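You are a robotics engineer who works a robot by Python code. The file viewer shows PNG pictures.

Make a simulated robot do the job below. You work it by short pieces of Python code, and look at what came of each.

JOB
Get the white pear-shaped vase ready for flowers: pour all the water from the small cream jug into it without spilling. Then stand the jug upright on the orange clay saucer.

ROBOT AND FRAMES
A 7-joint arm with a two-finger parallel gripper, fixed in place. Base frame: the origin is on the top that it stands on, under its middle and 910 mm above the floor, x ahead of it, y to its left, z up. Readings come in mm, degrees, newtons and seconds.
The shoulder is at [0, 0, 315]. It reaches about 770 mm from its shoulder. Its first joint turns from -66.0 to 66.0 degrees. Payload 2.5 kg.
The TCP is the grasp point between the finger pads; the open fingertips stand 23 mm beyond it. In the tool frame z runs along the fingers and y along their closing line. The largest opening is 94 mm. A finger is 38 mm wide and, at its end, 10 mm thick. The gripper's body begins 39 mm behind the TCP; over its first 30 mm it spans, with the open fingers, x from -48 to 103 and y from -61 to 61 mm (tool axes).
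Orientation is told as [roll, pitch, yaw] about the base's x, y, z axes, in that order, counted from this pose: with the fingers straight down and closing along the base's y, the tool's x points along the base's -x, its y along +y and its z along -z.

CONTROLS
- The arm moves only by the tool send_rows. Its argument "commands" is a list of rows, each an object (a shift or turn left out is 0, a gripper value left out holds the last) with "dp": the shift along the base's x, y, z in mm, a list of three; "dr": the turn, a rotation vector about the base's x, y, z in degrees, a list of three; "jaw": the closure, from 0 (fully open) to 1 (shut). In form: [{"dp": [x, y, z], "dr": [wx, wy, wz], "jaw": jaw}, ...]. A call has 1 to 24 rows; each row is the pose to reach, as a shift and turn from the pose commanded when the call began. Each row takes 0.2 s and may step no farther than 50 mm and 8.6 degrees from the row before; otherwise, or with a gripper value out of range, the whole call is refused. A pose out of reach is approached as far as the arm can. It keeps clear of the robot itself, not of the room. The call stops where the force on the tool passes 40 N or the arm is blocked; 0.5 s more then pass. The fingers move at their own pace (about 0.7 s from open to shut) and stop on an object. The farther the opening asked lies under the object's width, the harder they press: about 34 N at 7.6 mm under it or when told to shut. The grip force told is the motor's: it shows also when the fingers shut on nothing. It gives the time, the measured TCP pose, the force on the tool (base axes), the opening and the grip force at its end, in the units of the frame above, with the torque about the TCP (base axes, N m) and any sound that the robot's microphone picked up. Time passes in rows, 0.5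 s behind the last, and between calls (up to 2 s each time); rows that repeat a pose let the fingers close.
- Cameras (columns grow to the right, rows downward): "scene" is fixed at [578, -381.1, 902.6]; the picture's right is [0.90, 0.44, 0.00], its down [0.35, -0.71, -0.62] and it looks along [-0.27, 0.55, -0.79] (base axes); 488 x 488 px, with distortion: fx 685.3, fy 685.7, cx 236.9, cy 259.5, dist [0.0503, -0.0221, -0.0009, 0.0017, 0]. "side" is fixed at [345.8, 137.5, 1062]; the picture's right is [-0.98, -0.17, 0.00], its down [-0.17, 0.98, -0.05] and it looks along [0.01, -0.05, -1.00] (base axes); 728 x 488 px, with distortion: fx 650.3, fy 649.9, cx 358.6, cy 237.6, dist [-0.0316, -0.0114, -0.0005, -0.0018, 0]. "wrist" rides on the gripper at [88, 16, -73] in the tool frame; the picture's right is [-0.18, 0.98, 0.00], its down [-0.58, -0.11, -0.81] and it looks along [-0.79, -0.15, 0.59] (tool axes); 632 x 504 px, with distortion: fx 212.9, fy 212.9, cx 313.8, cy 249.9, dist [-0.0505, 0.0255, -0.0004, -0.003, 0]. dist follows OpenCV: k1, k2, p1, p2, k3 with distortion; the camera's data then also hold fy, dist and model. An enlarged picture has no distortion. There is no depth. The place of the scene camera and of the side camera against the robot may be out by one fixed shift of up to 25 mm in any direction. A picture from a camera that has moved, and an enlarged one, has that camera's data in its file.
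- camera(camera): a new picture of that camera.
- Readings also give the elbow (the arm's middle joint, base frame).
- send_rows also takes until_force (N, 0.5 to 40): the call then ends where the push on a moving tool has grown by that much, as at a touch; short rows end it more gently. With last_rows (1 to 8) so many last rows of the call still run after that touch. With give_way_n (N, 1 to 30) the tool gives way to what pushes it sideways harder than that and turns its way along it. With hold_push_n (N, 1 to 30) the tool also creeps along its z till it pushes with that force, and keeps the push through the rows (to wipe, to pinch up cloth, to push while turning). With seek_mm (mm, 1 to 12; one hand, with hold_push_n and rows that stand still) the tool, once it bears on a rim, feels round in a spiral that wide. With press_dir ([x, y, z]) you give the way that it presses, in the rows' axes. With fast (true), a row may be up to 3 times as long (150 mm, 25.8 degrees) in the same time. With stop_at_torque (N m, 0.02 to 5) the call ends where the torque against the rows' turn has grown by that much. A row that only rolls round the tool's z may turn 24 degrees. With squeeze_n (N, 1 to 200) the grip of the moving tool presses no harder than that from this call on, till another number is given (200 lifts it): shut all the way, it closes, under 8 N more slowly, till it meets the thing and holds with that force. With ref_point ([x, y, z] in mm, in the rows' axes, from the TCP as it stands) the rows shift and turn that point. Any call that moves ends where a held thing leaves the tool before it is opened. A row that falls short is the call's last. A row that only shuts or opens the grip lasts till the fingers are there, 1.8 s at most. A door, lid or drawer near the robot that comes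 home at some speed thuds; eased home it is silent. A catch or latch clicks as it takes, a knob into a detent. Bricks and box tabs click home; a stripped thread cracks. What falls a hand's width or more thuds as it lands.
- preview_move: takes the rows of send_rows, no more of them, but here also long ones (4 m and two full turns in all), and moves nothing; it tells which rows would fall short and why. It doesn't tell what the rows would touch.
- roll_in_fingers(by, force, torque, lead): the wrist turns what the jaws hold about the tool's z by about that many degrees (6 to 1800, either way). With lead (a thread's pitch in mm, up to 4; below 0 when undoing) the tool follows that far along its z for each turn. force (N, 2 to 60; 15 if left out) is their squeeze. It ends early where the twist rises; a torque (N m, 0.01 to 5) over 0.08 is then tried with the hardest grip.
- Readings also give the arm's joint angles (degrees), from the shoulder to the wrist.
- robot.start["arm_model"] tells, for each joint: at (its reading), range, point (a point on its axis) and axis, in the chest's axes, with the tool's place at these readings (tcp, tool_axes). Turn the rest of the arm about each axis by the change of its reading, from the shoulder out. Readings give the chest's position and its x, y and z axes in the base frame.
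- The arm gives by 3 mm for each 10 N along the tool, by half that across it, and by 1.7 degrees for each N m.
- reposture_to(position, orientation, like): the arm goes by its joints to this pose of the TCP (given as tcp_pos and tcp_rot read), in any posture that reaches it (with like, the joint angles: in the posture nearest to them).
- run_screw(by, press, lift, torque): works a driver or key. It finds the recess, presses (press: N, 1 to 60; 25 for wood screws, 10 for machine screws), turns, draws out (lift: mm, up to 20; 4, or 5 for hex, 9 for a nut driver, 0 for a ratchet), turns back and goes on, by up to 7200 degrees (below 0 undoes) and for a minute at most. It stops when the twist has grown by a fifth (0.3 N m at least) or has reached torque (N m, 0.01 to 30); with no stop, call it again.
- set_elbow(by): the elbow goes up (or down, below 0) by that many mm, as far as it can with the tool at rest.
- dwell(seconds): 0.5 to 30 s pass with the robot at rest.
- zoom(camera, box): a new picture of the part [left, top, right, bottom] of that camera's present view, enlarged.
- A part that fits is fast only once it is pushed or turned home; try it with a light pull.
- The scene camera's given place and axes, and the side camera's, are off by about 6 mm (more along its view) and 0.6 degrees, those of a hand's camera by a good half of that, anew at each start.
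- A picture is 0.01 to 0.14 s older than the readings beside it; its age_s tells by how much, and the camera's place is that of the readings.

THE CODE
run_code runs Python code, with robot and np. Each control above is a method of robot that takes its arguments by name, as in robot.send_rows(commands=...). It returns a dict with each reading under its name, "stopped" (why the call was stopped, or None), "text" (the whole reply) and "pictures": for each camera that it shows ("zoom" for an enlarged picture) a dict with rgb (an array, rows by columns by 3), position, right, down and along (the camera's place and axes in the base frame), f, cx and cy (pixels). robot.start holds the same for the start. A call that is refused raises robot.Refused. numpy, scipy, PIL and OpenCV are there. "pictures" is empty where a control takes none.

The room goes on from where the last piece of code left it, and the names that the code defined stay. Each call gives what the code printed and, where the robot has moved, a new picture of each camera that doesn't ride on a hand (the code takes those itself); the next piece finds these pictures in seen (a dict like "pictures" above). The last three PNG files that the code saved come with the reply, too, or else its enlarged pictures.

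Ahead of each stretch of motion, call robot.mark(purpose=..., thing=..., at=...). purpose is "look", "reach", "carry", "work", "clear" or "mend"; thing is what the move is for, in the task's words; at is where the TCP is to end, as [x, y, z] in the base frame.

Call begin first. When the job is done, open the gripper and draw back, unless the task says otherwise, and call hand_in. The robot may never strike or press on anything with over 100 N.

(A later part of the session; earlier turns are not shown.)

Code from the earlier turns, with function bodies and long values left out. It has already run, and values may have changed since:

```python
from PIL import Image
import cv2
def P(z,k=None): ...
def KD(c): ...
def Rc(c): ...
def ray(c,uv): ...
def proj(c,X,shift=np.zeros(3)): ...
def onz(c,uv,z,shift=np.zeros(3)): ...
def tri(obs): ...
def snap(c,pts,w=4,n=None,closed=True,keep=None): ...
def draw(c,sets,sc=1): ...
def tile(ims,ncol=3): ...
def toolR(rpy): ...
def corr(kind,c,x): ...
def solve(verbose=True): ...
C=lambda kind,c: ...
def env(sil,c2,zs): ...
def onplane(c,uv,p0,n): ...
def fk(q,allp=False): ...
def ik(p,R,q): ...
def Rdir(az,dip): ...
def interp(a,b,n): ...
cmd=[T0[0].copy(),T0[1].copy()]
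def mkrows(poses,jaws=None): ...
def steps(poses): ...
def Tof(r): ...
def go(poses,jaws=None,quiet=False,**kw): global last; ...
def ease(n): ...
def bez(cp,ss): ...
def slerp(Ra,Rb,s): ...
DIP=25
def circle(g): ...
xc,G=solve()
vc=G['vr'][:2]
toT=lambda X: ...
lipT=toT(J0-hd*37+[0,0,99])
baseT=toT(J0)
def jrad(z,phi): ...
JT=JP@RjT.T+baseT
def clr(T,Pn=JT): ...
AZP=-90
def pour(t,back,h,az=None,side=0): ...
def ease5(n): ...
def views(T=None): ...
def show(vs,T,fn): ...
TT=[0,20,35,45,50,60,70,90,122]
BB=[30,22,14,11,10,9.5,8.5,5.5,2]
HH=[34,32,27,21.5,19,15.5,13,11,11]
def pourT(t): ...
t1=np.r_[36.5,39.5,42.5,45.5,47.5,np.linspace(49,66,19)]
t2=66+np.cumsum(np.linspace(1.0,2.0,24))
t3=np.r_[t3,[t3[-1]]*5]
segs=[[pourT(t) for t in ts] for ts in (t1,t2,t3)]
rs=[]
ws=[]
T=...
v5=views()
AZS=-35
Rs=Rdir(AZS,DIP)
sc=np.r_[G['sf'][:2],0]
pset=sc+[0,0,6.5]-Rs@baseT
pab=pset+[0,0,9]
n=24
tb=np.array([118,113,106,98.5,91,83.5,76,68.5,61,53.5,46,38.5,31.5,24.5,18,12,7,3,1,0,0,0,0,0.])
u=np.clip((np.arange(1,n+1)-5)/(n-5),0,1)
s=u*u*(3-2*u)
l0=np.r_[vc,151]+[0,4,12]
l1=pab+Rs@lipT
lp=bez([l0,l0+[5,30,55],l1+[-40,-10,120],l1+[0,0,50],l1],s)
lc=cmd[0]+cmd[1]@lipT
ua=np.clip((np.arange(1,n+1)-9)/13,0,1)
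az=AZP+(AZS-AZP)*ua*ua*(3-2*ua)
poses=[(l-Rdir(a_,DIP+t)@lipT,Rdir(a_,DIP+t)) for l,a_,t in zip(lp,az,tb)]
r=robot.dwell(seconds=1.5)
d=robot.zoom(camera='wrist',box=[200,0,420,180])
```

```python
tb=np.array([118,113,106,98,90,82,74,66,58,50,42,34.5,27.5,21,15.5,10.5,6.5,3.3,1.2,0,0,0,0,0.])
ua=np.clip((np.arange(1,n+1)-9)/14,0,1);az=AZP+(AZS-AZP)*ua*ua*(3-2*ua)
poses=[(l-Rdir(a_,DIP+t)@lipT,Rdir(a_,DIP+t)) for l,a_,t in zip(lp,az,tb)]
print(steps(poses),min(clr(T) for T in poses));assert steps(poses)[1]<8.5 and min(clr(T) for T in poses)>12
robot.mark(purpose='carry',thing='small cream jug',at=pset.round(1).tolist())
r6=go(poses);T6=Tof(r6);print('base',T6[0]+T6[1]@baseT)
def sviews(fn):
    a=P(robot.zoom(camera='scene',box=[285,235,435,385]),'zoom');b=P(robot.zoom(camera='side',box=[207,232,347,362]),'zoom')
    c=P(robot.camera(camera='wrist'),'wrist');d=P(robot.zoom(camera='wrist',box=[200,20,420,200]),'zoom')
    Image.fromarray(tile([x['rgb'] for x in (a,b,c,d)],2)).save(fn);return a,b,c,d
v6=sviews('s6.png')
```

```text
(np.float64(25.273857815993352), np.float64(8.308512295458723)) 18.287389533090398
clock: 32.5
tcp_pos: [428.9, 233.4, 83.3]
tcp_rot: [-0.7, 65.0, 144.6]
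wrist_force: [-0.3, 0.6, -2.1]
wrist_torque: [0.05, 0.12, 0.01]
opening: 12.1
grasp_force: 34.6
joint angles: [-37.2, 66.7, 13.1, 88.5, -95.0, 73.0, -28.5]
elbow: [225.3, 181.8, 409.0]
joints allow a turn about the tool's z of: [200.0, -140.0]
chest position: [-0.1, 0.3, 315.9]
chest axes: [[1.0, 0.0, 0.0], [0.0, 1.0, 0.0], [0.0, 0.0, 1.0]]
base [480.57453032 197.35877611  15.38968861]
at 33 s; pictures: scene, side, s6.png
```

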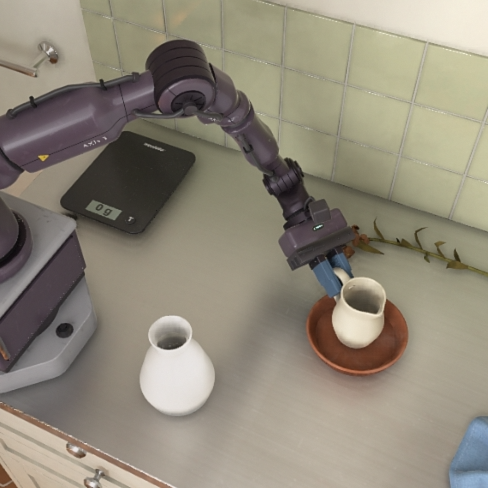

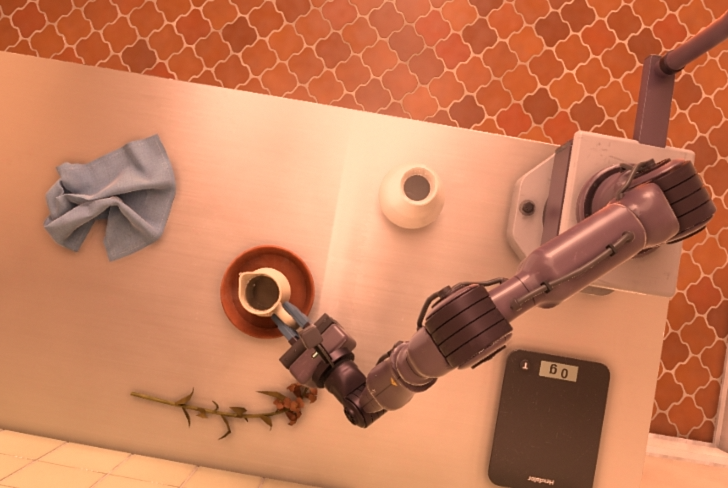

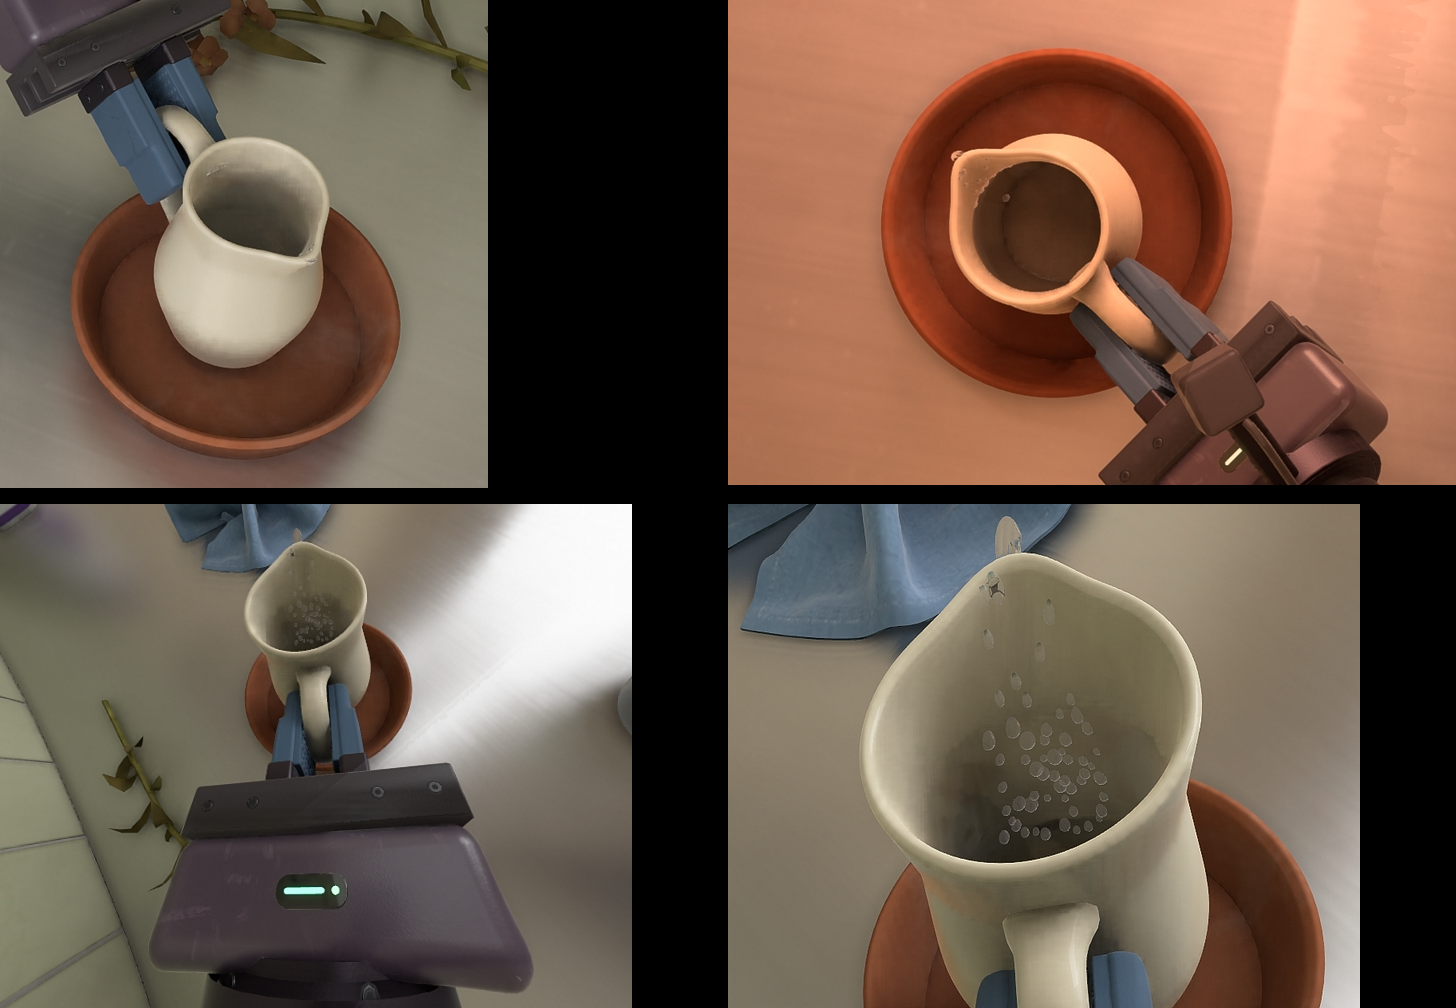

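```python
dz=np.cumsum([2,2,1.5,1.2,1,1,1,1,1,1,1])
r7=go([(pab-[0,0,d_],Rs) for d_ in dz],until_force=2.5);T7=Tof(r7);print(r7['stopped'],'base',T7[0]+T7[1]@baseT)
v7=sviews('s7.png')
```

```text
clock: 34.5
tcp_pos: [427.7, 233.3, 76.4]
tcp_rot: [0.0, 65.2, 145.2]
wrist_force: [-0.1, 0.0, 0.3]
wrist_torque: [0.04, 0.01, -0.02]
opening: 12.1
grasp_force: 33.8
joint angles: [-37.6, 68.2, 12.7, 87.5, -95.1, 73.1, -28.1]
elbow: [224.9, 180.1, 400.2]
joints allow a turn about the tool's z of: [200.0, -140.0]
chest position: [-0.1, 0.3, 315.9]
chest axes: [[1.0, 0.0, 0.0], [0.0, 1.0, 0.0], [0.0, 0.0, 1.0]]
stopped in row 7: the force on the tool changed by as much as was asked; the commanded pose now lies on the row's line, as far along as the tool got
stopped in row 7: the force on the tool changed by as much as was asked; the commanded pose now lies on the row's line, as far along as the tool got base [479.34550652 196.80585914   8.70984831]
at 35 s; pictures: scene, side, s7.png
```

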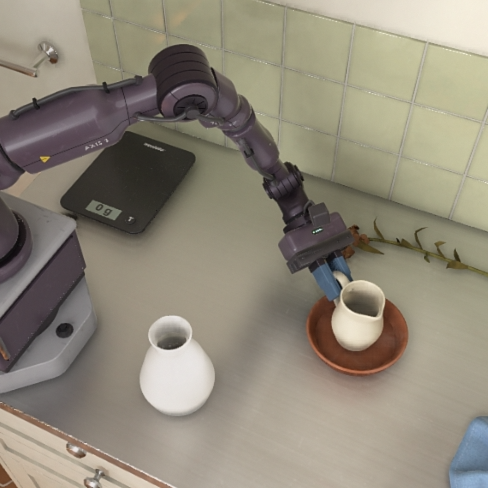

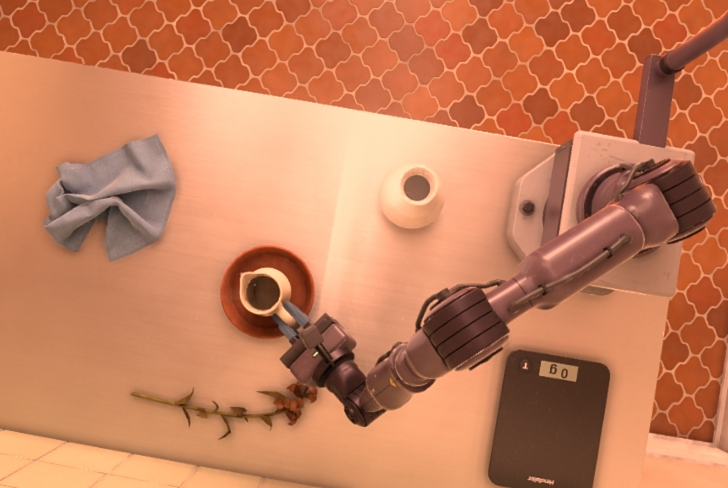

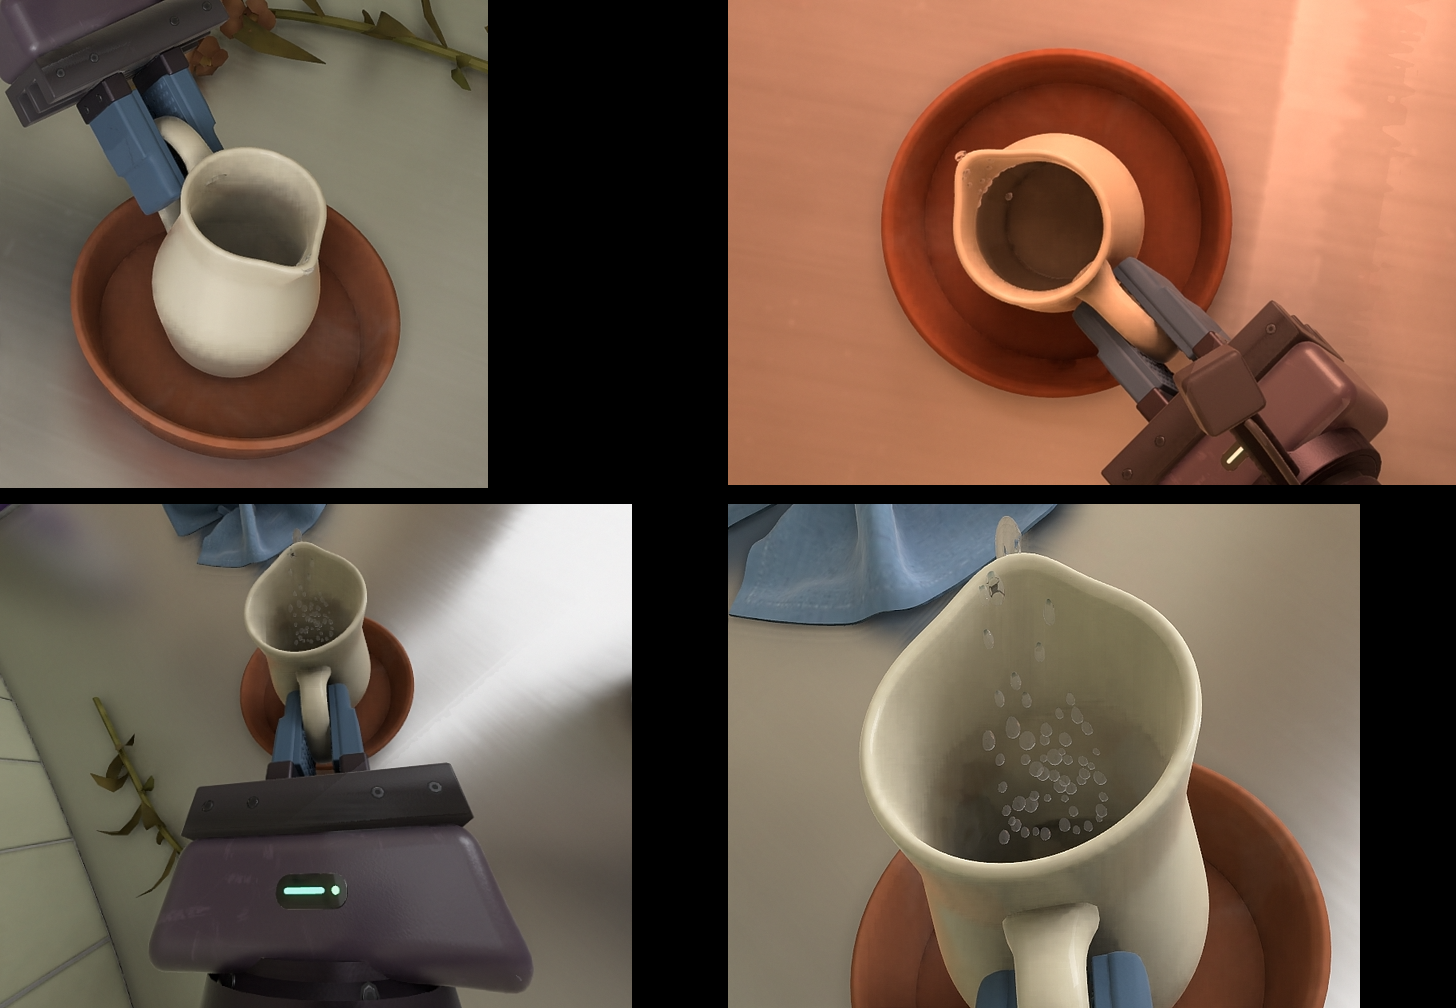

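```python
p0=cmd[0].copy();Rn=cmd[1].copy();pe=p0-Rn[:,2]*85+[0,0,85]
robot.mark(purpose='clear',thing='small cream jug',at=pe.round(1).tolist())
pp=bez([p0,p0-Rn[:,2]*65,pe],ease(8))
poses=[(p0,Rn)]+[(p,Rn) for p in pp]
r8=go(poses,[.55]+[0.]*8)
v8=sviews('s8.png')
a=P(robot.zoom(camera='scene',box=[100,285,260,445]),'zoom');b=P(robot.zoom(camera='side',box=[332,130,492,280]),'zoom')
Image.fromarray(tile([a['rgb'],draw(b,[proj(C('side',b),circle(G['vr']))])],2)).save('v8.png')
```

```text
clock: 37.0
tcp_pos: [364.2, 276.6, 196.2]
tcp_rot: [0.1, 65.2, 145.2]
wrist_force: [-0.2, 0.4, 0.1]
wrist_torque: [0.02, 0.0, 0.03]
opening: 93.8
grasp_force: 0.1
joint angles: [-42.9, 49.5, 19.0, 97.0, -83.7, 81.7, -35.4]
elbow: [174.8, 171.8, 490.1]
joints allow a turn about the tool's z of: [210.0, -130.0]
chest position: [-0.1, 0.3, 315.9]
chest axes: [[1.0, 0.0, 0.0], [0.0, 1.0, 0.0], [0.0, 0.0, 1.0]]
at 37 s; pictures: scene, side, s8.png, v8.png
```

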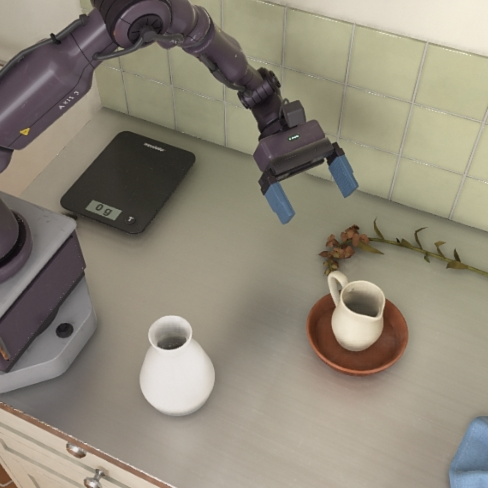

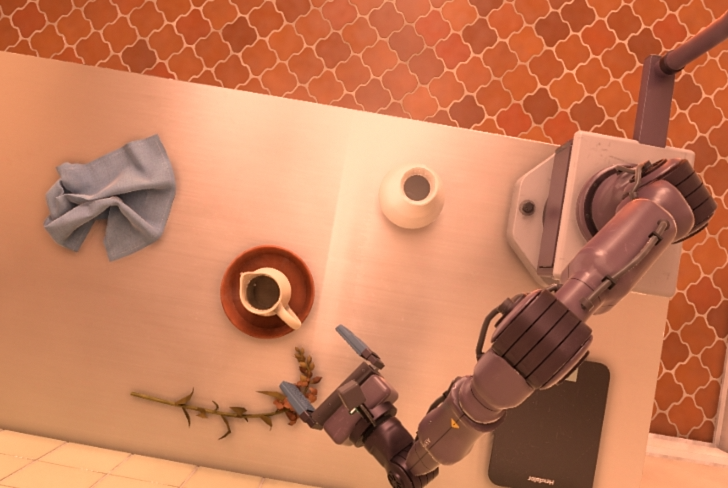

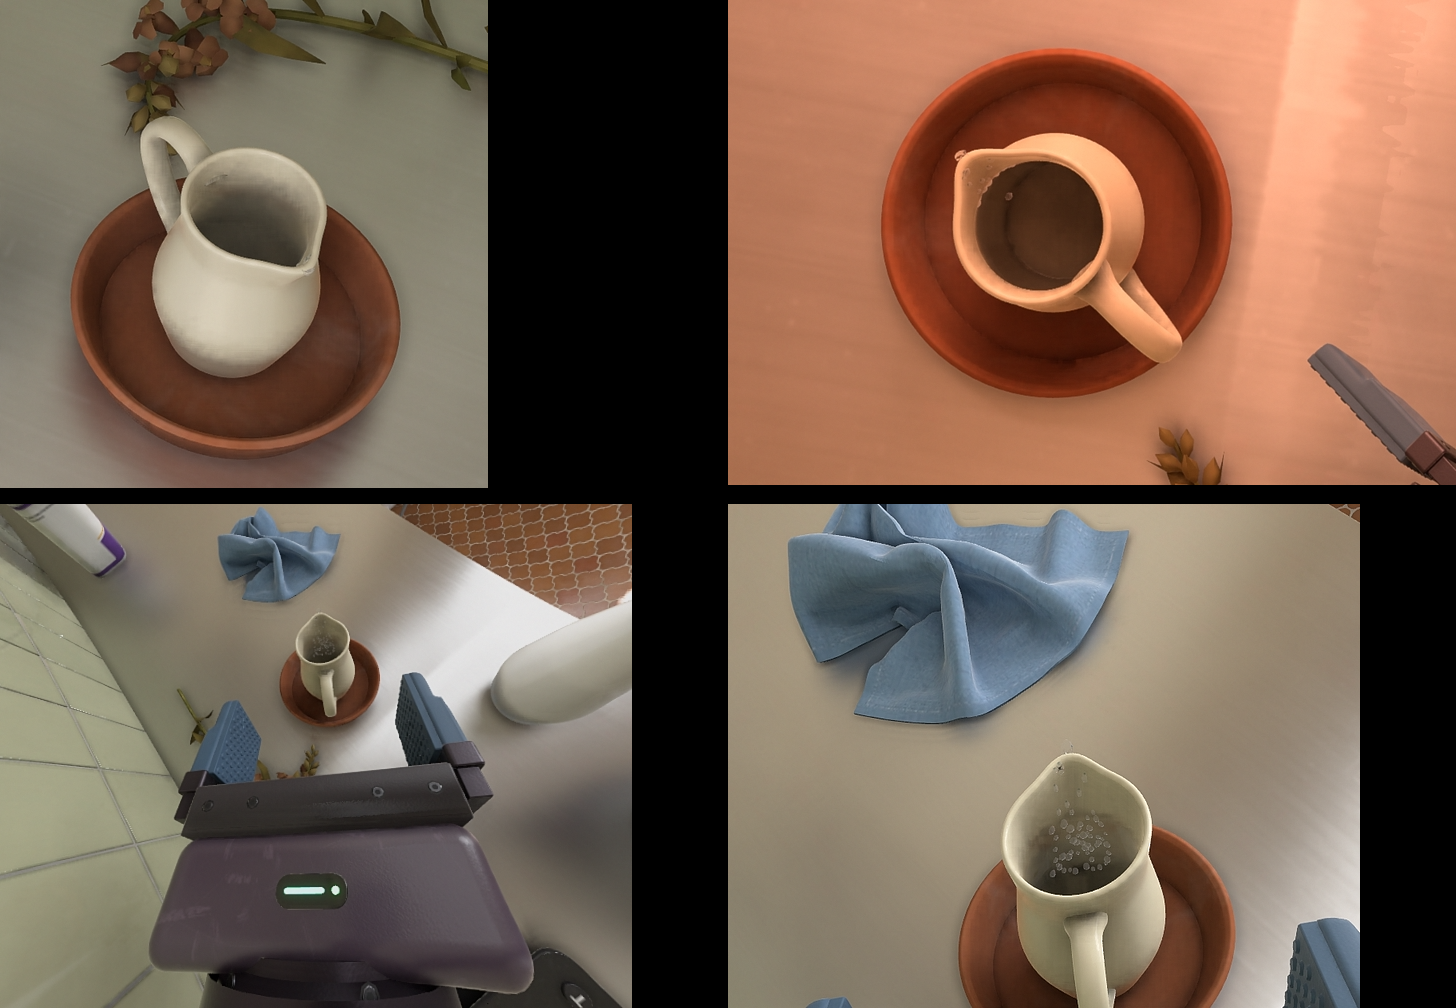

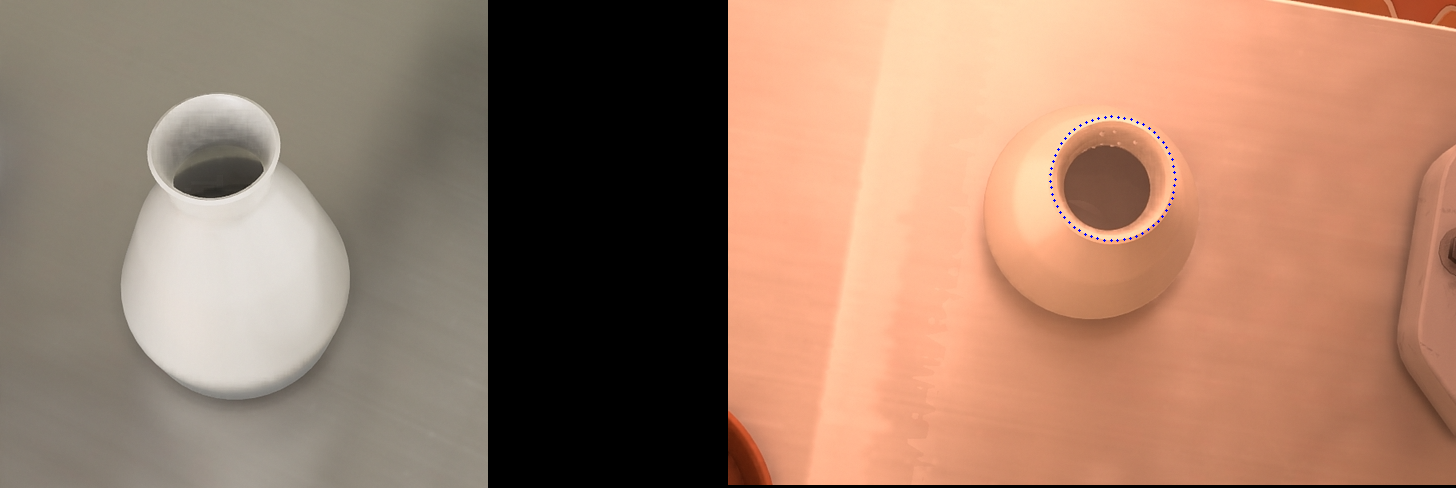

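Request:
hand_in()

```text
Handed in.
```

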